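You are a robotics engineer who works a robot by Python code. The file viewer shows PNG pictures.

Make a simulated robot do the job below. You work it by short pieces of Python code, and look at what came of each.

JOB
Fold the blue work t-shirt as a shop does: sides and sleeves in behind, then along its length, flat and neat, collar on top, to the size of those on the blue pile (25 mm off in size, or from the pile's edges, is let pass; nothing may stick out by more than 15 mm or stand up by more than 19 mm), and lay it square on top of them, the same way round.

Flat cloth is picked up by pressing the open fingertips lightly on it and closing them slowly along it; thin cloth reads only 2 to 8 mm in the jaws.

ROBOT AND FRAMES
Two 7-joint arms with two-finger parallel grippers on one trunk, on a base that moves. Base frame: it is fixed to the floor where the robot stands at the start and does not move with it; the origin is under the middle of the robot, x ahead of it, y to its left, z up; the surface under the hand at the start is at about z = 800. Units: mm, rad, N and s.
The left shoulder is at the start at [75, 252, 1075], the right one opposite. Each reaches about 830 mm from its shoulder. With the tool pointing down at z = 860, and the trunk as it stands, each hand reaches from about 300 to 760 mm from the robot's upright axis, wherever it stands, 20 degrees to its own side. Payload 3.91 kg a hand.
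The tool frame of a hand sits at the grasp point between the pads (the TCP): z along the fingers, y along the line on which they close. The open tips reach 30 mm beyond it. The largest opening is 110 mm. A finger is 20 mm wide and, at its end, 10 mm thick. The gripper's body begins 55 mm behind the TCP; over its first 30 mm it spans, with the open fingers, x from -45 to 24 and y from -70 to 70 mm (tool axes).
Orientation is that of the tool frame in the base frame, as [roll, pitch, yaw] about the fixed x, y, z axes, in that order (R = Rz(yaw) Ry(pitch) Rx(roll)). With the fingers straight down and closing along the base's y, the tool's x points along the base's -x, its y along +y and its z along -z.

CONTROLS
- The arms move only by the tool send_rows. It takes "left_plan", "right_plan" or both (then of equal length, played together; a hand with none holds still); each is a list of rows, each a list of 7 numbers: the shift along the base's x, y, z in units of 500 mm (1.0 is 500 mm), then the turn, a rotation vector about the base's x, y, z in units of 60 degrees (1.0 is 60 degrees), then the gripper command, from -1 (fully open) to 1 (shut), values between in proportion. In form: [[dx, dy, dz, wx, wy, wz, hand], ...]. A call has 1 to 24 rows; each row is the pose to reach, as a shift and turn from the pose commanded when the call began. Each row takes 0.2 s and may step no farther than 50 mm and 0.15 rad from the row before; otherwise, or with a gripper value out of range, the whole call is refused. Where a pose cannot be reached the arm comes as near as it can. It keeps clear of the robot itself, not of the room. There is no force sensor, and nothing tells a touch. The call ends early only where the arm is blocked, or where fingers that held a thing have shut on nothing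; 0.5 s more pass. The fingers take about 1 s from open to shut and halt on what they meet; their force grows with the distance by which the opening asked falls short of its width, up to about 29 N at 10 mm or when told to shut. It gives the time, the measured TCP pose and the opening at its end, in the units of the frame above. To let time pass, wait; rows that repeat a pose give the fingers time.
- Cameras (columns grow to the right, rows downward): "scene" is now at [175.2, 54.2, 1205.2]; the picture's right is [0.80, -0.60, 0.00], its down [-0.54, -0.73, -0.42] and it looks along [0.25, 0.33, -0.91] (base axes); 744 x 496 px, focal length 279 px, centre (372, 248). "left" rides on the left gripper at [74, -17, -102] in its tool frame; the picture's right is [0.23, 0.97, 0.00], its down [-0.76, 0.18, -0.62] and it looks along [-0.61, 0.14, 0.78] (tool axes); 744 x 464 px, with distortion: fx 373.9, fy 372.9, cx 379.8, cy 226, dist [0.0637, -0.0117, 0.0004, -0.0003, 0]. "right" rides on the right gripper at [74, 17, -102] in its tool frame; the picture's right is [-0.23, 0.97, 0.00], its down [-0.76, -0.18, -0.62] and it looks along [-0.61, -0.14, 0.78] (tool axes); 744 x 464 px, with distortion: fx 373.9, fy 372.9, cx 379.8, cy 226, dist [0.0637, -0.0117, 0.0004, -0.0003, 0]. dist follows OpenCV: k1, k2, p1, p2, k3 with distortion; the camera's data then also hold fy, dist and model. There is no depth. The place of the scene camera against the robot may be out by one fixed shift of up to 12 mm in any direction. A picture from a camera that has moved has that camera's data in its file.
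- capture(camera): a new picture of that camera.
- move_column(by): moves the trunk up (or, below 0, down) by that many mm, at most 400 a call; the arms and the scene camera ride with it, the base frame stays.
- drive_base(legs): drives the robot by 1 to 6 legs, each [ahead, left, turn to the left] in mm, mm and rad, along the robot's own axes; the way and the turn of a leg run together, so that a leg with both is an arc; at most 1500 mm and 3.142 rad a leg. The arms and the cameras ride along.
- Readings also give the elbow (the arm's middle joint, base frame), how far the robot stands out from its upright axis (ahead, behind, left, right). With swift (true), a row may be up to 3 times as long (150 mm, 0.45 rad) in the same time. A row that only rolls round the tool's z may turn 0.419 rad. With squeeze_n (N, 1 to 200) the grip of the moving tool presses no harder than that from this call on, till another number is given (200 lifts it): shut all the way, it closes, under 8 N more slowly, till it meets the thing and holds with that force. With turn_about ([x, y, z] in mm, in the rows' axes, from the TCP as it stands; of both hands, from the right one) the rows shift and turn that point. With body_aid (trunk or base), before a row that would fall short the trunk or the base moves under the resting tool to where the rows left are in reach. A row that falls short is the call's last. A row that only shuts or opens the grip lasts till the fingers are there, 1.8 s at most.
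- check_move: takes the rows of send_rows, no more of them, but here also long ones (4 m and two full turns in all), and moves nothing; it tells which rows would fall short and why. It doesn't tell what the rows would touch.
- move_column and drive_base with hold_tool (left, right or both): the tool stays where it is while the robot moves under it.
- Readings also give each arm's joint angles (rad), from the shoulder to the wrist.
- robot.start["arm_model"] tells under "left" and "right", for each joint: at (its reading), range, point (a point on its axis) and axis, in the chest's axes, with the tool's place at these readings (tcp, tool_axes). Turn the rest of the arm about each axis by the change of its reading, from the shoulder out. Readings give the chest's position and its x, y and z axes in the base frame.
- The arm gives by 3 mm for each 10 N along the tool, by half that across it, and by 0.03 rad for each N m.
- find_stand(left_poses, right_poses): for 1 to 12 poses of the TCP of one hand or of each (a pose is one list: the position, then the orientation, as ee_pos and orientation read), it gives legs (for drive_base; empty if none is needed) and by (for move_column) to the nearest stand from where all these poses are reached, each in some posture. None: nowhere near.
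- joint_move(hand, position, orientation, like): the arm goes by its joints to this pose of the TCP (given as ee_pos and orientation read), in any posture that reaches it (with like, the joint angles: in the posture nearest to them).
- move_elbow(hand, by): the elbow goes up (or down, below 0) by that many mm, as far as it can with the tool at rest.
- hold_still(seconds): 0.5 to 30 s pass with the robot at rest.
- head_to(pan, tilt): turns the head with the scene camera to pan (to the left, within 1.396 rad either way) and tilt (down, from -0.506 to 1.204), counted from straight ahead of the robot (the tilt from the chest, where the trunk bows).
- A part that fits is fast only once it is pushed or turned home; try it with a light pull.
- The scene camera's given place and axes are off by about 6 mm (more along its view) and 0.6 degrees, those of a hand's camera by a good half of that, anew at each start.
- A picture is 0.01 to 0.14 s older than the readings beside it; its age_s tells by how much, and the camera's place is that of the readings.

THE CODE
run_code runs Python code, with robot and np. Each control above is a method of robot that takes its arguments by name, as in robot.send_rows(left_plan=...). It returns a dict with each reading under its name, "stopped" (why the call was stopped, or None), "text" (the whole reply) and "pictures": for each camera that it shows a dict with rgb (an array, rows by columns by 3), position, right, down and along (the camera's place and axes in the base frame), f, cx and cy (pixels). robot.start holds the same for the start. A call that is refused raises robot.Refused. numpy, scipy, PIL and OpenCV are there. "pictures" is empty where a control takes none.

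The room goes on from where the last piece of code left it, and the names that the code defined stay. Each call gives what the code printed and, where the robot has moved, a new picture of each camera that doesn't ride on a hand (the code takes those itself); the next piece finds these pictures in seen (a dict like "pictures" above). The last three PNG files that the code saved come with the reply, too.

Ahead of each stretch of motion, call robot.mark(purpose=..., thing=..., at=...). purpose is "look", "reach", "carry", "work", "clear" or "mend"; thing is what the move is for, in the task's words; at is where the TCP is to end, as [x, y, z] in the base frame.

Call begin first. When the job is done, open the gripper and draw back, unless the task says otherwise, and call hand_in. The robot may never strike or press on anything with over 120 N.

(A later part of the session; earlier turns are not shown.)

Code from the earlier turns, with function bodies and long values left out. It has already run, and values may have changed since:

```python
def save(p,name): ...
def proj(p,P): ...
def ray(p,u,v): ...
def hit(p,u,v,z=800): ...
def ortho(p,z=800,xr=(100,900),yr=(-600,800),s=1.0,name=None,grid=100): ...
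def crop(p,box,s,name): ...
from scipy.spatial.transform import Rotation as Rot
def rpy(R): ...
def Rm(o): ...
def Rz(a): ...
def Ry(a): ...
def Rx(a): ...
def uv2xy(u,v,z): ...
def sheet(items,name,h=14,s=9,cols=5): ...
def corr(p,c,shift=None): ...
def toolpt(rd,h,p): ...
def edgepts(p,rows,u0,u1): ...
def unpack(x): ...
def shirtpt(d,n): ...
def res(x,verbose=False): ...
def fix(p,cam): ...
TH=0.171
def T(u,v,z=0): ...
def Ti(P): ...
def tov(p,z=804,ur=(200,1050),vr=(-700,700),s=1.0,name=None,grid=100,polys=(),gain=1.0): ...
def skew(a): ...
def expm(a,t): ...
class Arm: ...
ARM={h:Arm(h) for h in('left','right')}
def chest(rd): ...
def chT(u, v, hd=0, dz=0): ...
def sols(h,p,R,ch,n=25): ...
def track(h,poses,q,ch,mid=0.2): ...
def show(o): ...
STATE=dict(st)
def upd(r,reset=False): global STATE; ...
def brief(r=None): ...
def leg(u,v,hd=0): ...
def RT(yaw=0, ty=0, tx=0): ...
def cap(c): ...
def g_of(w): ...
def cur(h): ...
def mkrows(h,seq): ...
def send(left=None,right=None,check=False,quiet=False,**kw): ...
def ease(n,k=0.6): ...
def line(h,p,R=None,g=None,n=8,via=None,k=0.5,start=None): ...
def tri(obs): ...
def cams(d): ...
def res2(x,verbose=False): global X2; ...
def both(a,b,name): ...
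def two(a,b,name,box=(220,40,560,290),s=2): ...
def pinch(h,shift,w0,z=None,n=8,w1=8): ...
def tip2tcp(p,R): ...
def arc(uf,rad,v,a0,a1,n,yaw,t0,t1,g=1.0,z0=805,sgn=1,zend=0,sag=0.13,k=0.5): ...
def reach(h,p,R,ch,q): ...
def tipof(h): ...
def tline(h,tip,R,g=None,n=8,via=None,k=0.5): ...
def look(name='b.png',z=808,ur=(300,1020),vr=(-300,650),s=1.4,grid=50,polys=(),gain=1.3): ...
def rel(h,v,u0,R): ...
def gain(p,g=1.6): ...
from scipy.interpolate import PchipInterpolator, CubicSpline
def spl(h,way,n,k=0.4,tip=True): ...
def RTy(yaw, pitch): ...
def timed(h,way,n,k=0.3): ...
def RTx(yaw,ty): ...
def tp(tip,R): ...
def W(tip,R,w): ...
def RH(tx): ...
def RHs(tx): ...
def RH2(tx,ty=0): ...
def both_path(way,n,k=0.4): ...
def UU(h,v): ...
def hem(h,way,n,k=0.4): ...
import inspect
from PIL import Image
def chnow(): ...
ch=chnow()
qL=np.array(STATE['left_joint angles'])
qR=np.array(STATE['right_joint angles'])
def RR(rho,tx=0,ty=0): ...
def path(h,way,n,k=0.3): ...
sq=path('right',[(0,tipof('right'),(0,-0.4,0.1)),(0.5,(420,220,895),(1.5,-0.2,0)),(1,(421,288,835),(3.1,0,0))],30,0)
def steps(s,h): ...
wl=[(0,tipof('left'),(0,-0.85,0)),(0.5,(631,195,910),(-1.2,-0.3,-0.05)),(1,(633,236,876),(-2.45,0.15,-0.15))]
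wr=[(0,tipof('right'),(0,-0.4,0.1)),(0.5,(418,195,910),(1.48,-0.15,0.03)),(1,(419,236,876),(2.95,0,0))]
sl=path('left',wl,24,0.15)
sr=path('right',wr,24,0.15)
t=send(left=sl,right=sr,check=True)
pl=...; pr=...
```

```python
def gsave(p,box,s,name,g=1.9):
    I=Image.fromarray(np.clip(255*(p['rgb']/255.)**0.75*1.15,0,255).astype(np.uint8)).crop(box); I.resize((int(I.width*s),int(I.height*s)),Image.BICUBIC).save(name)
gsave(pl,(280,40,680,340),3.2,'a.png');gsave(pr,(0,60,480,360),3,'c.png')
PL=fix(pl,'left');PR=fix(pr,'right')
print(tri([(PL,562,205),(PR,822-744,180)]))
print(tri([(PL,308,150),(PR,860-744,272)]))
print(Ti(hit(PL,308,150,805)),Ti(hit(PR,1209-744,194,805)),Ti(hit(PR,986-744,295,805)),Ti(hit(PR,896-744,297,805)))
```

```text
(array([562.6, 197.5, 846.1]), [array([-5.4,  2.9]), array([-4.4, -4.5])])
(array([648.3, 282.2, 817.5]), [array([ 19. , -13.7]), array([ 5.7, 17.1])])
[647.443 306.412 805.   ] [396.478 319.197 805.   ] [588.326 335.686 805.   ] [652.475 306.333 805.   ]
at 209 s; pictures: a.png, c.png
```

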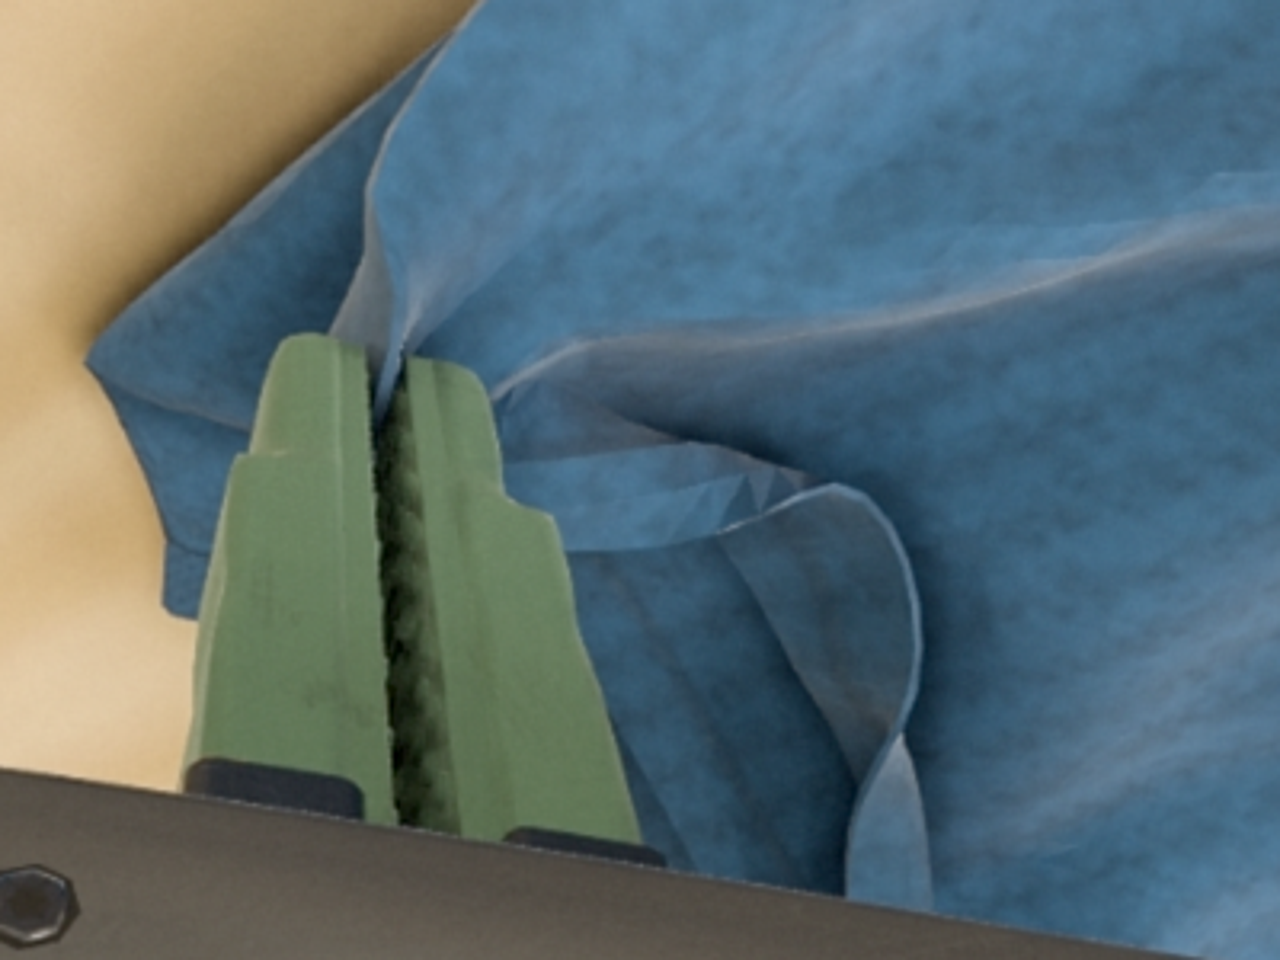

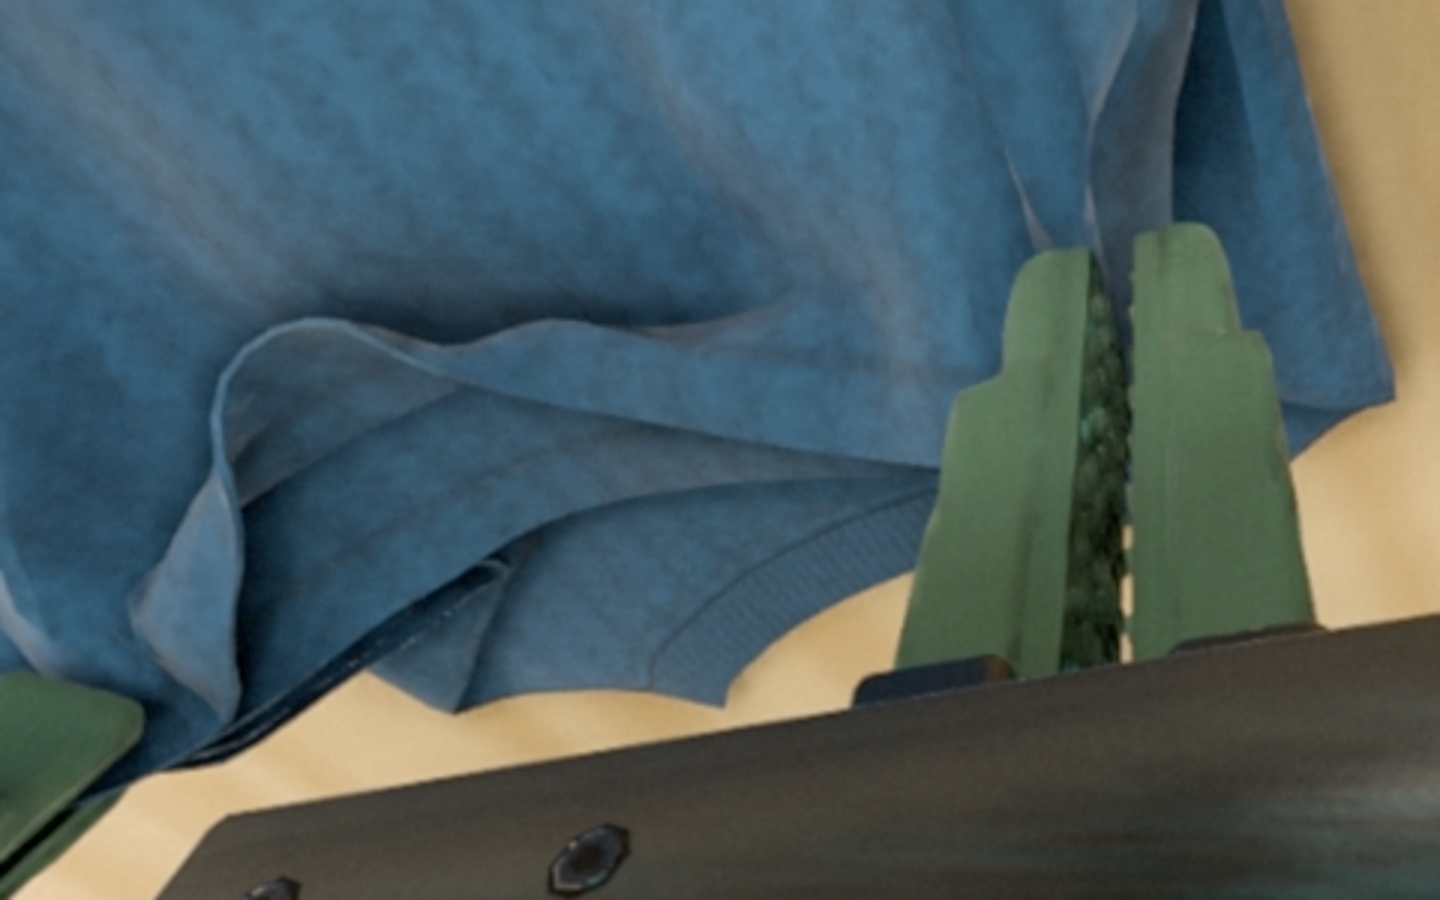

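```python
wl=[(0,tipof('left'),(-2.45,0.15,-0.15)),(0.6,(646,247,875),(-2.52,0.15,-0.15)),(1,(648,258,868),(-2.55,0.15,-0.15))]
wr=[(0,tipof('right'),(2.95,0,0)),(0.6,(407,247,875),(3.08,0,0)),(1,(405,258,868),(3.15,0,0))]
sl=path('left',wl,6,0.5);sr=path('right',wr,6,0.5)
t=send(left=sl,right=sr,check=True)
if 'every' in t:
    send(left=sl,right=sr)
    p=look('b.png',z=815,ur=(300,800),vr=(-150,450),s=2)
    pl=cap('left');pr=cap('right')
    gsave(pl,(230,0,744,340),2.5,'a.png');gsave(pr,(0,0,520,360),2.5,'c.png')
```

```text
every row is in reach
t 210.9 stopped None base [ 55.4 154.3] -0.036 chest [88.3, 171.2, 1079.6]
  left [643.  253.7 897.7] rot [-0.074 -0.247  2.113] w 3.5 q [2.395, 0.367, -1.913, 1.527, 1.635, -1.417, -2.995] elb [ 458.  485. 1144.]
  right [404.9 258.4 898.6] rot [-0.004  0.002  1.552] w 4.2 q [2.15, -0.11, -1.532, 1.754, -1.541, 1.606, -2.868] elb [ 453.  -46. 1078.]
at 212 s; pictures: scene, b.png, a.png, c.png
```

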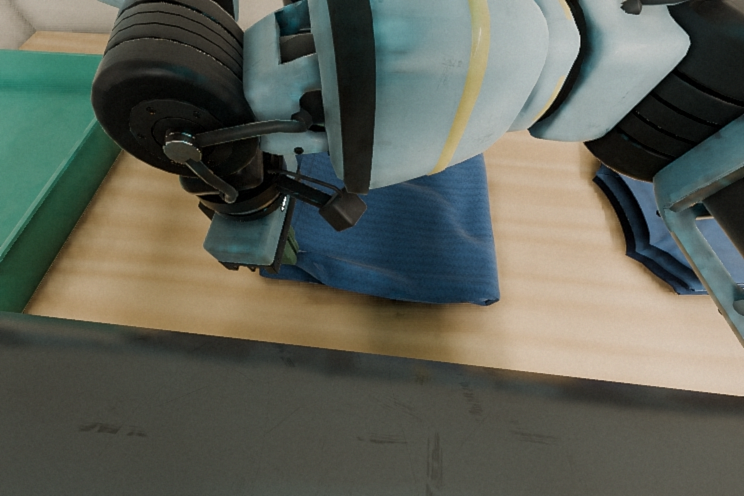

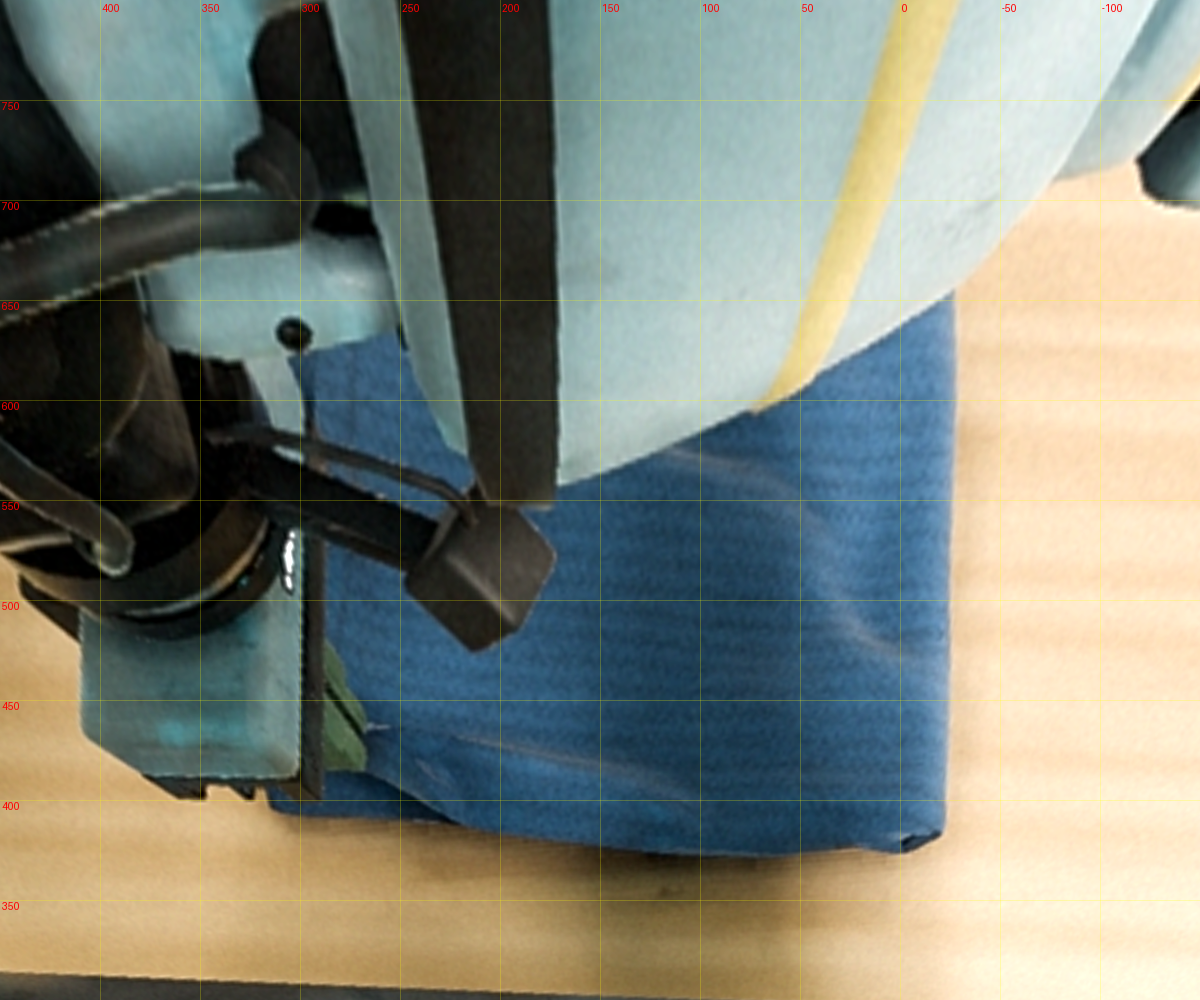

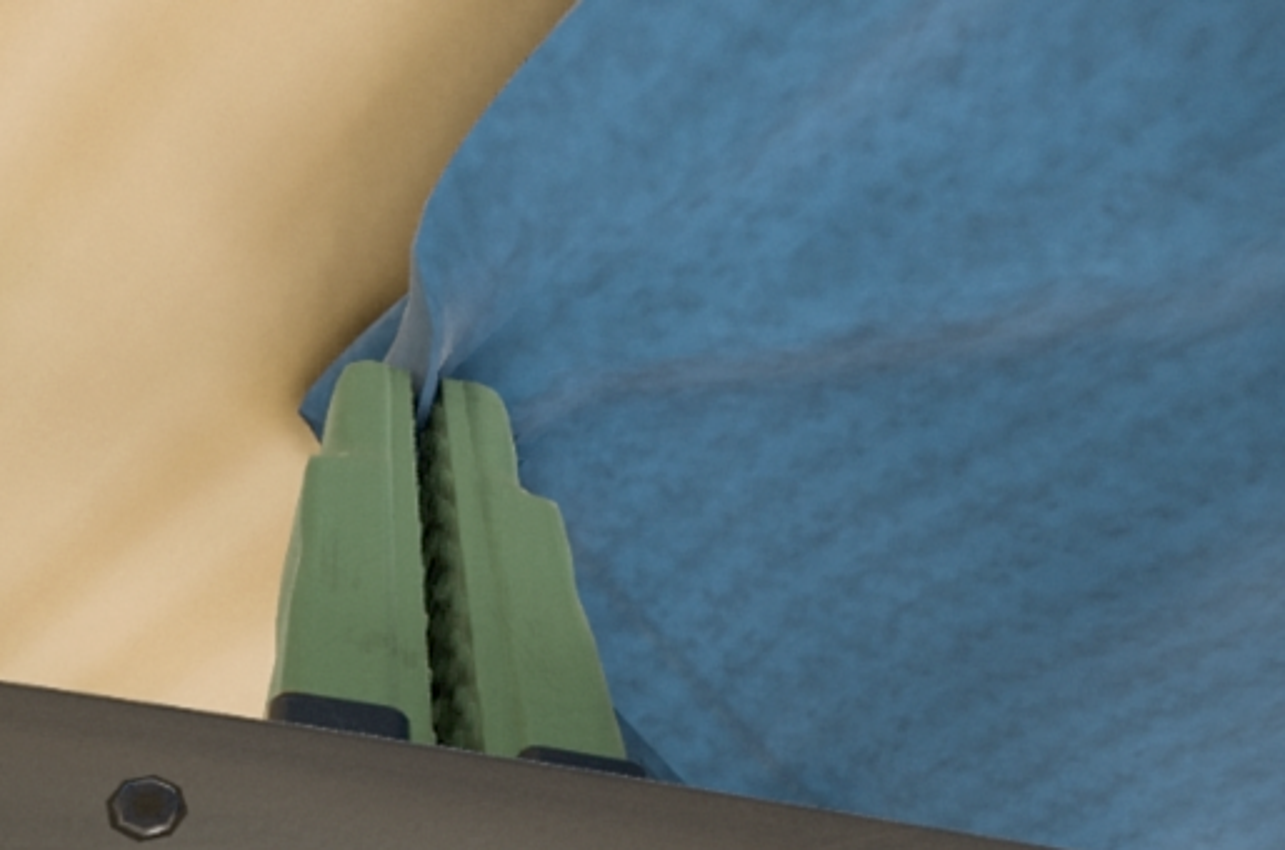

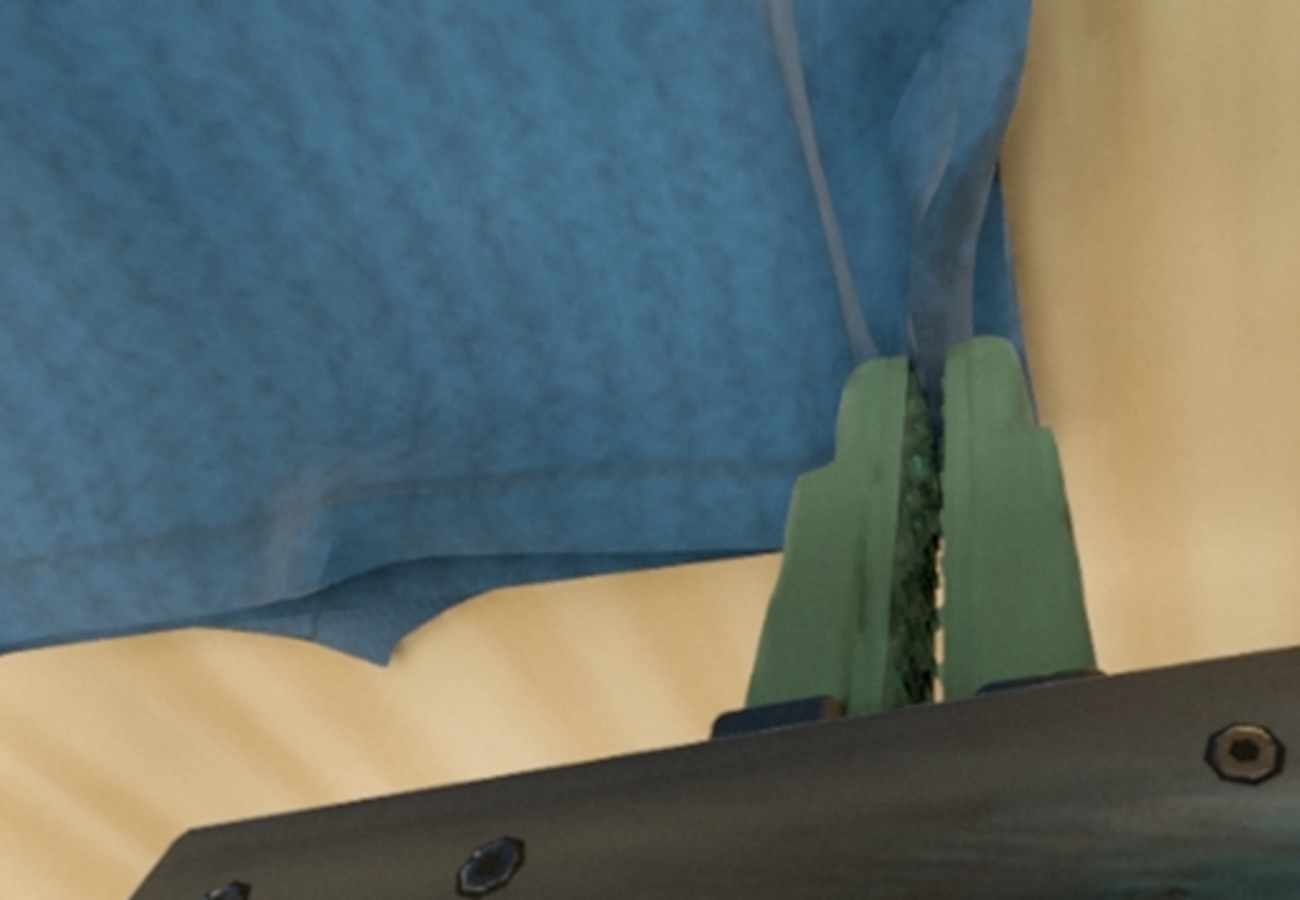

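```python
PL=fix(pl,'left');PR=fix(pr,'right')
print(Ti(p['position']))
for z in(850,860,868):
    print(z,[Ti(hit(PR,a/2.5,b/2.5,z)).round(0)[:2] for a,b in[(770,552),(600,575),(250,612),(5,652)]])
    c=Ti(p['position']); q=np.array([585,300,815.]); print('   scene',(c+(q-c)*(z-c[2])/(815-c[2])).round(0))
print(Ti(hit(PR,388/2.5,665/2.5,805)),Ti(hit(PL,230+300/2.5,412/2.5,805)))
```

```text
[ 268.807  151.048 1188.233]
850 [array([450., 293.]), array([486., 290.]), array([558., 282.]), array([613., 279.])]
   scene [555. 286. 850.]
860 [array([446., 286.]), array([479., 283.]), array([547., 276.]), array([598., 273.])]
   scene [547. 282. 860.]
868 [array([442., 281.]), array([474., 278.]), array([538., 271.]), array([585., 268.])]
   scene [540. 279. 868.]
[588.23  336.201 805.   ] [645.962 308.665 805.   ]
at 212 s; pictures: none, as the robot has not moved
```

```python
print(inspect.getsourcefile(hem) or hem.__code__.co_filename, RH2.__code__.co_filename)
import linecache
k=int(RH2.__code__.co_filename.replace('code',''))
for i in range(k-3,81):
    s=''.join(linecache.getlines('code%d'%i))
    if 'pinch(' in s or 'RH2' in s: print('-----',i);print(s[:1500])
```

```text
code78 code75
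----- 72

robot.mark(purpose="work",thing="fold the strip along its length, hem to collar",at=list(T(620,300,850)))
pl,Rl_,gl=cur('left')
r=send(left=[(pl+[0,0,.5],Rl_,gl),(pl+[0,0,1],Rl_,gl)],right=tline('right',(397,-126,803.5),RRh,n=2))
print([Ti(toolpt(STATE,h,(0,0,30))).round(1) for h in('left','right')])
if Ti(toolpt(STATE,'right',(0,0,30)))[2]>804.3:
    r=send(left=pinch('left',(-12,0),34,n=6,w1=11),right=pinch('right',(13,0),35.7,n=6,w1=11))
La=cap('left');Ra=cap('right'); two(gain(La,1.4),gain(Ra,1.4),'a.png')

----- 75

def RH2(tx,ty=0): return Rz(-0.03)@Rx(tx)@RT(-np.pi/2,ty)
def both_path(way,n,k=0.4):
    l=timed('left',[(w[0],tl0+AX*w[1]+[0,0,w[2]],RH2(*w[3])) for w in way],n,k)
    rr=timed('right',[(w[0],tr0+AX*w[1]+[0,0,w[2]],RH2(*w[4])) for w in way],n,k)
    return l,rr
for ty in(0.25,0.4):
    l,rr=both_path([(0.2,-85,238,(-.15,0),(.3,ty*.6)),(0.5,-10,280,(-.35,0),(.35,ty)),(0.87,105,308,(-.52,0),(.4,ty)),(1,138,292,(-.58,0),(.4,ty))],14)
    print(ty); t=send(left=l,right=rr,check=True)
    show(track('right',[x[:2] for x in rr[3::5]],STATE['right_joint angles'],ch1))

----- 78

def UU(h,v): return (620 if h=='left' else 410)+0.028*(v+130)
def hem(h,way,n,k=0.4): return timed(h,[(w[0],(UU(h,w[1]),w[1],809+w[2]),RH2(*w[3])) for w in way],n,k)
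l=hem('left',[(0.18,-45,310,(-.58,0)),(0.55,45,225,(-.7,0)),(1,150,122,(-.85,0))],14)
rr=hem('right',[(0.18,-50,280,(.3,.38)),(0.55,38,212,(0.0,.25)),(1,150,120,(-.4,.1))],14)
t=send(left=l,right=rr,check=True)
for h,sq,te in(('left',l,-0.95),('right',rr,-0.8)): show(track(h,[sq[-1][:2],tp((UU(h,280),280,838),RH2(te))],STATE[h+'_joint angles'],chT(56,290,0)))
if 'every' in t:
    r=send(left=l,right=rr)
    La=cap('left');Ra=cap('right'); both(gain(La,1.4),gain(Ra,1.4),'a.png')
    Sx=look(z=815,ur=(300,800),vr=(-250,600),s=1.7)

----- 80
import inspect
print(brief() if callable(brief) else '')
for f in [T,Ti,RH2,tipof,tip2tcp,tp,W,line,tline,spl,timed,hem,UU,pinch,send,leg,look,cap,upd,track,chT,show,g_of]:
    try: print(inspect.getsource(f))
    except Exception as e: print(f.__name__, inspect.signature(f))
at 212 s; pictures: none, as the robot has not moved
```

```python
wl=[(0,tipof('left'),(-2.55,0.15,-0.15)),(0.5,(646,276,850),(-2.53,0.15,-0.12)),(1,(644,286,824),(-2.5,0.2,-0.12))]
wr=[(0,tipof('right'),(3.15,0,0)),(0.5,(405,277,850),(3.14,0.05,0)),(1,(405,287,824),(3.12,0.15,0))]
sl=path('left',wl,7,0.5);sr=path('right',wr,7,0.5)
t=send(left=sl,right=sr,check=True)
if 'every' in t:
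    send(left=sl,right=sr)
    p=look('b.png',z=815,ur=(300,800),vr=(-150,450),s=2)
    pl=cap('left');pr=cap('right')
    gsave(pl,(130,0,744,340),2.2,'a.png');gsave(pr,(0,0,600,360),2.2,'c.png')
```

```text
every row is in reach
t 214.9 stopped None base [ 55.4 154.3] -0.036 chest [88.4, 171.1, 1079.6]
  left [640.3 279.5 853.6] rot [-0.018 -0.283  2.161] w 3.5 q [2.328, 0.396, -1.957, 1.536, 1.58, -1.405, -2.955] elb [ 461.  495. 1122.]
  right [404.9 282.7 854.4] rot [ 0.124 -0.113  1.519] w 4.2 q [2.044, -0.094, -1.583, 1.768, -1.688, 1.435, -2.841] elb [ 453.  -51. 1041.]
at 215 s; pictures: scene, b.png, a.png, c.png
```

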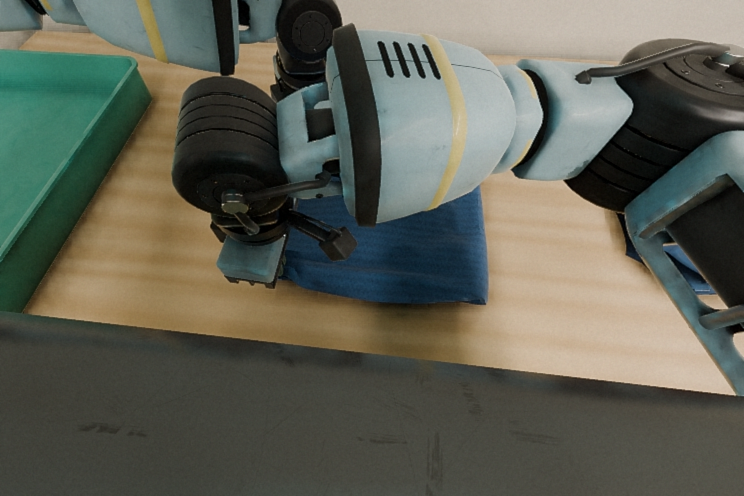

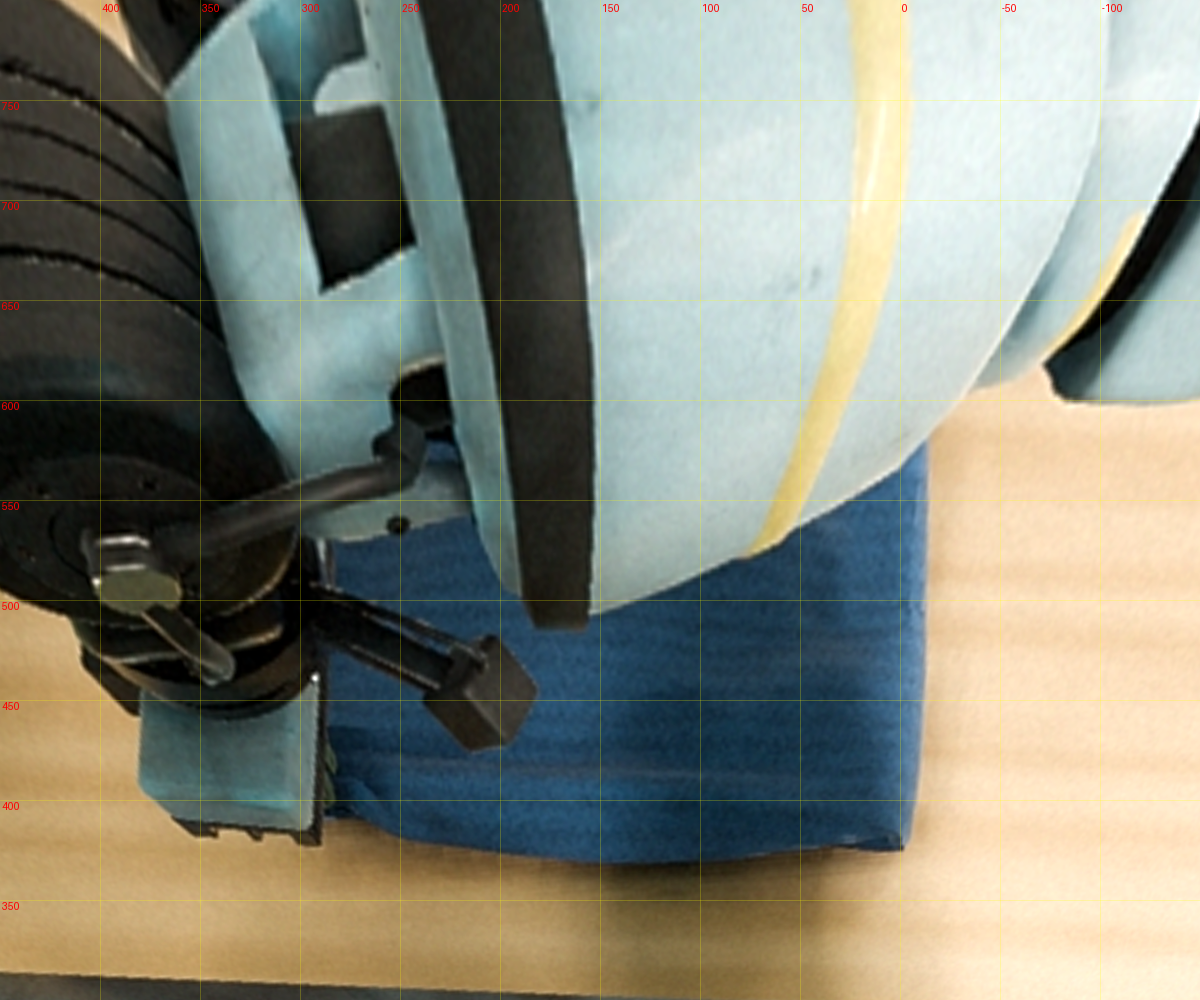

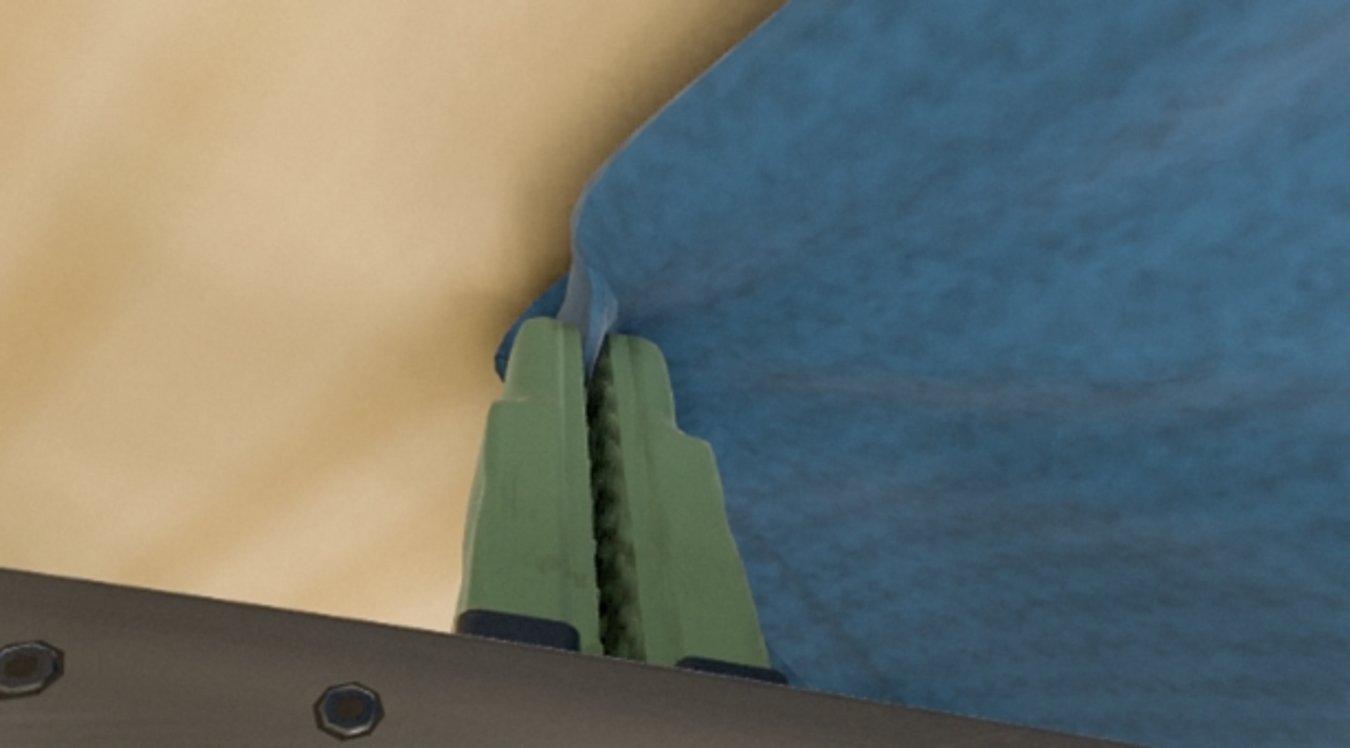

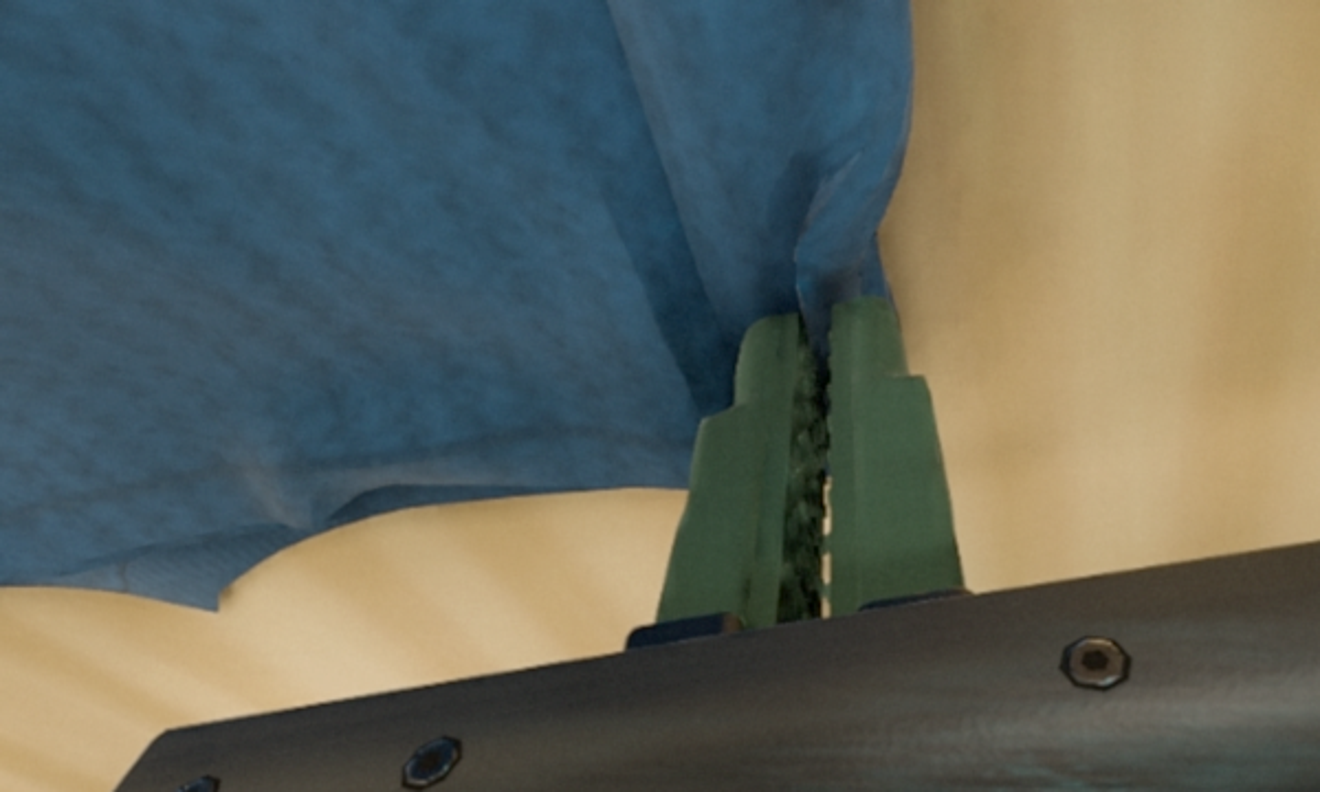

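```python
brief()
p=look('b.png',z=812,ur=(300,800),vr=(-150,450),s=2)
pl=cap('left');pr=cap('right');PL=fix(pl,'left');PR=fix(pr,'right')
tov(PL,z=815,ur=(520,720),vr=(130,360),s=4.5,grid=20,name='a.png',gain=1.6)
tov(PR,z=815,ur=(340,660),vr=(130,380),s=3.5,grid=20,name='c.png',gain=1.8)
```

```text
t 214.9 stopped None base [ 55.4 154.3] -0.036 chest [88.4, 171.1, 1079.6]
  left [640.3 279.5 853.6] rot [-0.018 -0.283  2.161] w 3.5 q [2.328, 0.396, -1.957, 1.536, 1.58, -1.405, -2.955] elb [ 461.  495. 1122.]
  right [404.9 282.7 854.4] rot [ 0.124 -0.113  1.519] w 4.2 q [2.044, -0.094, -1.583, 1.768, -1.688, 1.435, -2.841] elb [ 453.  -51. 1041.]
at 215 s; pictures: b.png, a.png, c.png
```

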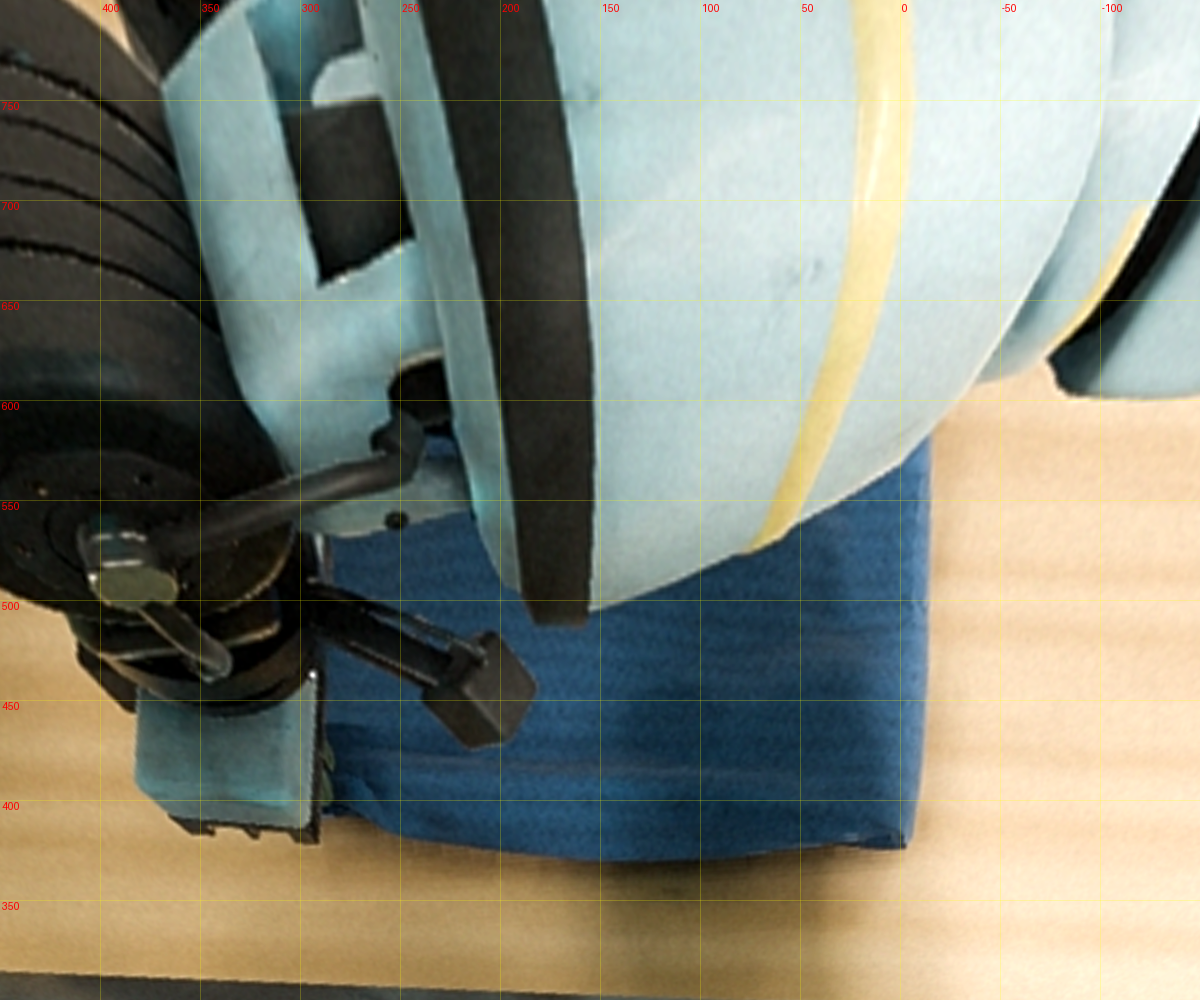

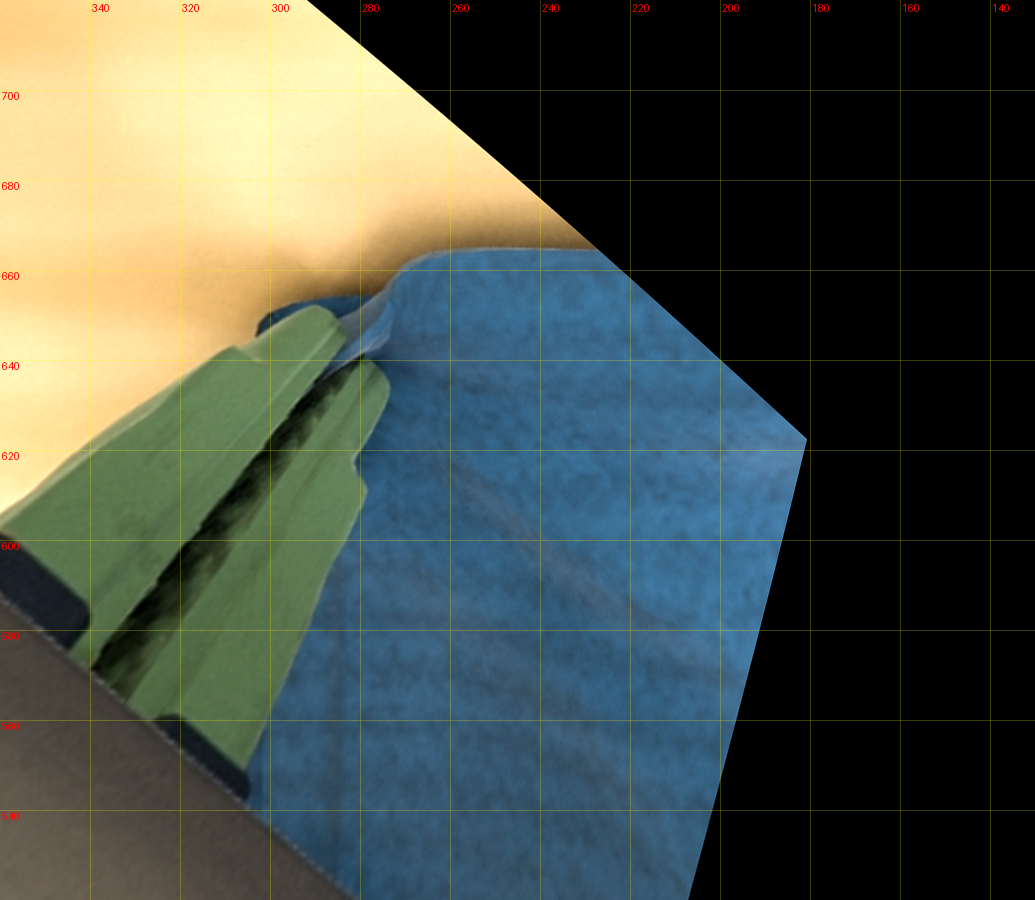

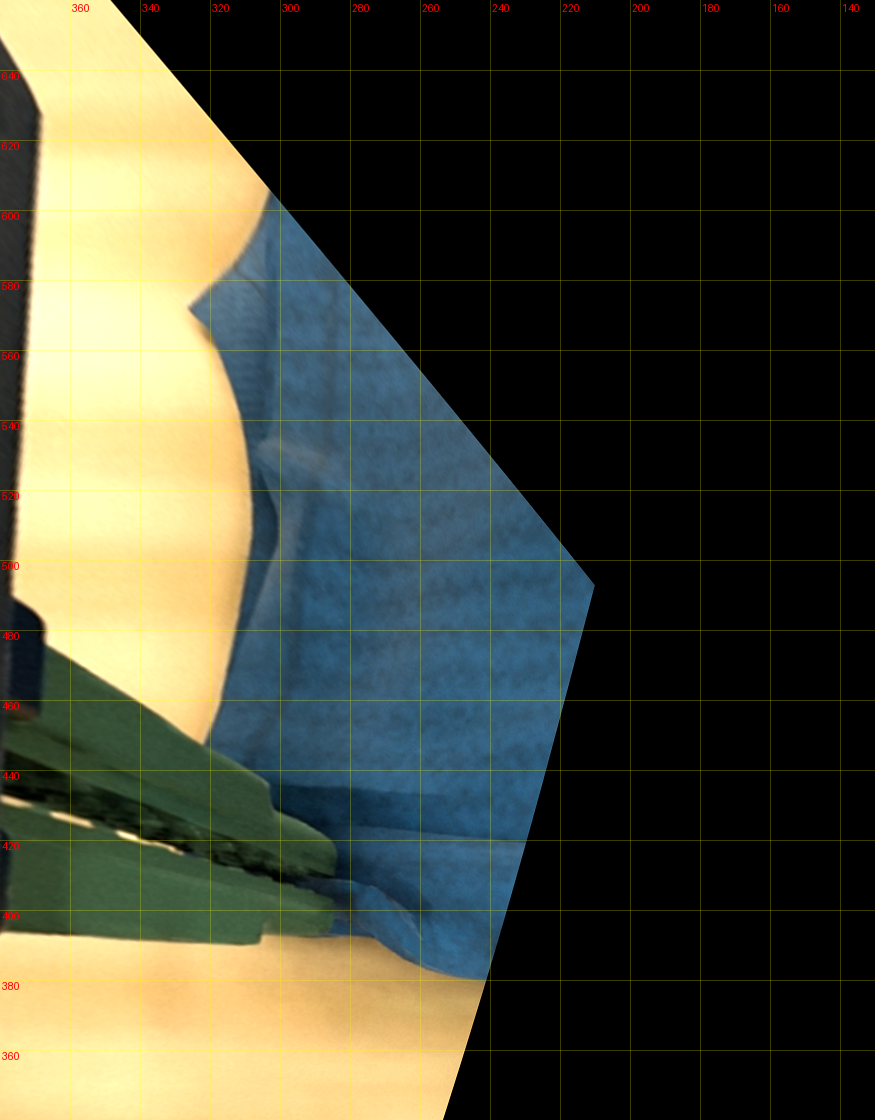

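```python
Rl=cur('left')[1];Rr=cur('right')[1]
ol=np.array([0.83,0.55,0]);orr=np.array([-1,0,0.])
tl=tipof('left');tr=tipof('right')
sl=[W(tl+ol*2,Rl,14),W(tl+ol*7+[0,0,1],Rl,28),W(tl+ol*12+[0,0,3],Rl,40),W(tl+ol*15+[0,0,8],Rl,46),W(tl+ol*16+[0,0,20],Rl,46),W(tl+ol*16+[0,0,40],Rl,46)]
sr=[W(tr+orr*2,Rr,14),W(tr+orr*7+[0,0,1],Rr,28),W(tr+orr*12+[0,0,3],Rr,40),W(tr+orr*15+[0,0,8],Rr,46),W(tr+orr*16+[0,0,20],Rr,46),W(tr+orr*16+[0,0,40],Rr,46)]
def path2(way,n,g,k=0.3):
    t=[w[0] for w in way]; fp=PchipInterpolator(t,np.array([w[1] for w in way],float)); fa=PchipInterpolator(t,np.array([w[2] for w in way],float))
    return [(tip2tcp(fp(s),RR(*fa(s))),RR(*fa(s)),g) for s in np.clip(ease(n,k),0,1)]
# left starts round the collar side toward the near shoulder, turning back as it goes; right rises over the packet toward the far side
sl+=path2([(0,tl+ol*16+[0,0,40],(-2.5,0.2,-0.12)),(0.5,(630,345,950),(-1.3,0.1,0)),(1,(540,385,985),(-0.1,0.0,0))],18,g_of(44),0.1)
sr+=path2([(0,tr+orr*16+[0,0,40],(3.12,0.15,0)),(0.5,(420,170,930),(3.1,0.3,0)),(1,(520,60,960),(3.1,0.45,0))],18,g_of(44),0.3)
print(steps(sl,'left'),steps(sr,'right'))
t=send(left=sl,right=sr,check=True)
if 'every' in t:
    robot.mark(purpose='clear',thing='hem of the folded blue t-shirt',at=list(T(540,385,1015)))
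    send(left=sl,right=sr)
    p=look('b.png',z=812,ur=(300,800),vr=(-150,450),s=2)
    pl=cap('left');pr=cap('right');PL=fix(pl,'left');PR=fix(pr,'right')
    gsave(pl,(0,0,744,464),1.8,'a.png');gsave(pr,(0,0,744,464),1.8,'c.png')
```

```text
[20.     0.141] [20.     0.019]
left hand would fall short: row 6 (row 6: joint 7 at its end (1 is at the shoulder); short by 18.0 mm and 0.0 rad; another posture of the arm reaches the last pose; with body_aid the robot looks for a place from which the rows are in reach)
right hand would fall short: row 18, 19, 20, 21, 22, 23, 24 (row 18: joint 7 at its end (1 is at the shoulder); short by 8.0 mm and 0.017 rad; another posture of the arm reaches the last pose; with body_aid the robot looks for a place from which the rows are in reach)
at 215 s; pictures: scene
```

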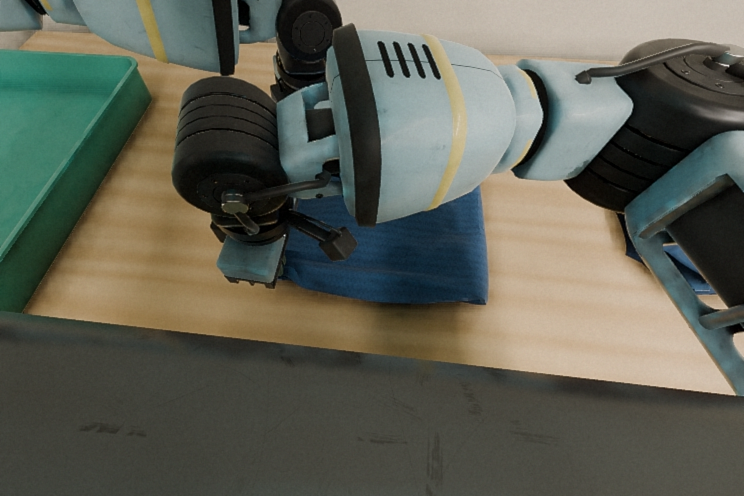

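```python
sl=[W(tl+ol*2,Rl,14),W(tl+ol*7+[0,0,1],Rl,28),W(tl+ol*12+[0,0,3],RR(-2.48,.2,-.12),40),W(tl+ol*15+[0,0,8],RR(-2.45,.2,-.12),46),W(tl+ol*16+[0,0,20],RR(-2.4,.2,-.12),46),W(tl+ol*16+[0,0,40],RR(-2.3,.2,-.12),46)]
sr=[W(tr+orr*2,Rr,14),W(tr+orr*7+[0,0,1],Rr,28),W(tr+orr*12+[0,0,3],Rr,40),W(tr+orr*15+[0,0,8],Rr,46),W(tr+orr*16+[0,0,20],RR(3.09,.15,0),46),W(tr+orr*16+[0,0,40],RR(3.0,.15,0),46)]
sl+=path2([(0,tl+ol*16+[0,0,40],(-2.3,0.2,-0.12)),(0.5,(630,350,960),(-1.15,0.1,0)),(1,(545,395,1000),(0.0,0.0,0))],18,g_of(44),0.1)
sr+=path2([(0,tr+orr*16+[0,0,40],(3.0,0.15,0)),(0.5,(420,150,930),(2.15,0.25,0)),(1,(470,0,960),(1.3,0.35,0))],18,g_of(44),0.3)
print(steps(sl,'left'),steps(sr,'right'))
t=send(left=sl,right=sr,check=True)
if 'every' in t:
    robot.mark(purpose='clear',thing='hem of the folded blue t-shirt',at=list(T(545,395,1030)))
    send(left=sl,right=sr)
    p=look('b.png',z=812,ur=(300,800),vr=(-150,450),s=2)
    pl=cap('left');pr=cap('right');PL=fix(pl,'left');PR=fix(pr,'right')
    gsave(pl,(0,0,744,464),1.8,'a.png');gsave(pr,(0,0,744,464),1.8,'c.png')
```

```text
[20.     0.136] [20.474  0.111]
every row is in reach
t 220.4 stopped None base [ 55.4 154.3] -0.036 chest [88.3, 171.4, 1079.7]
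  left [ 544.7  395.1 1029.9] rot [ 0.004 -0.004 -1.599] w 43.4 q [2.691, 0.887, -1.836, 1.873, 1.955, -1.639, -0.604] elb [ 354.  636. 1187.]
  right [469.4 -10.2 988.8] rot [ 0.347  0.052 -0.299] w 43.4 q [2.114, 0.873, -1.227, 2.14, -1.286, 1.522, -1.576] elb [ 349. -345. 1076.]
at 220 s; pictures: scene, b.png, a.png, c.png
```

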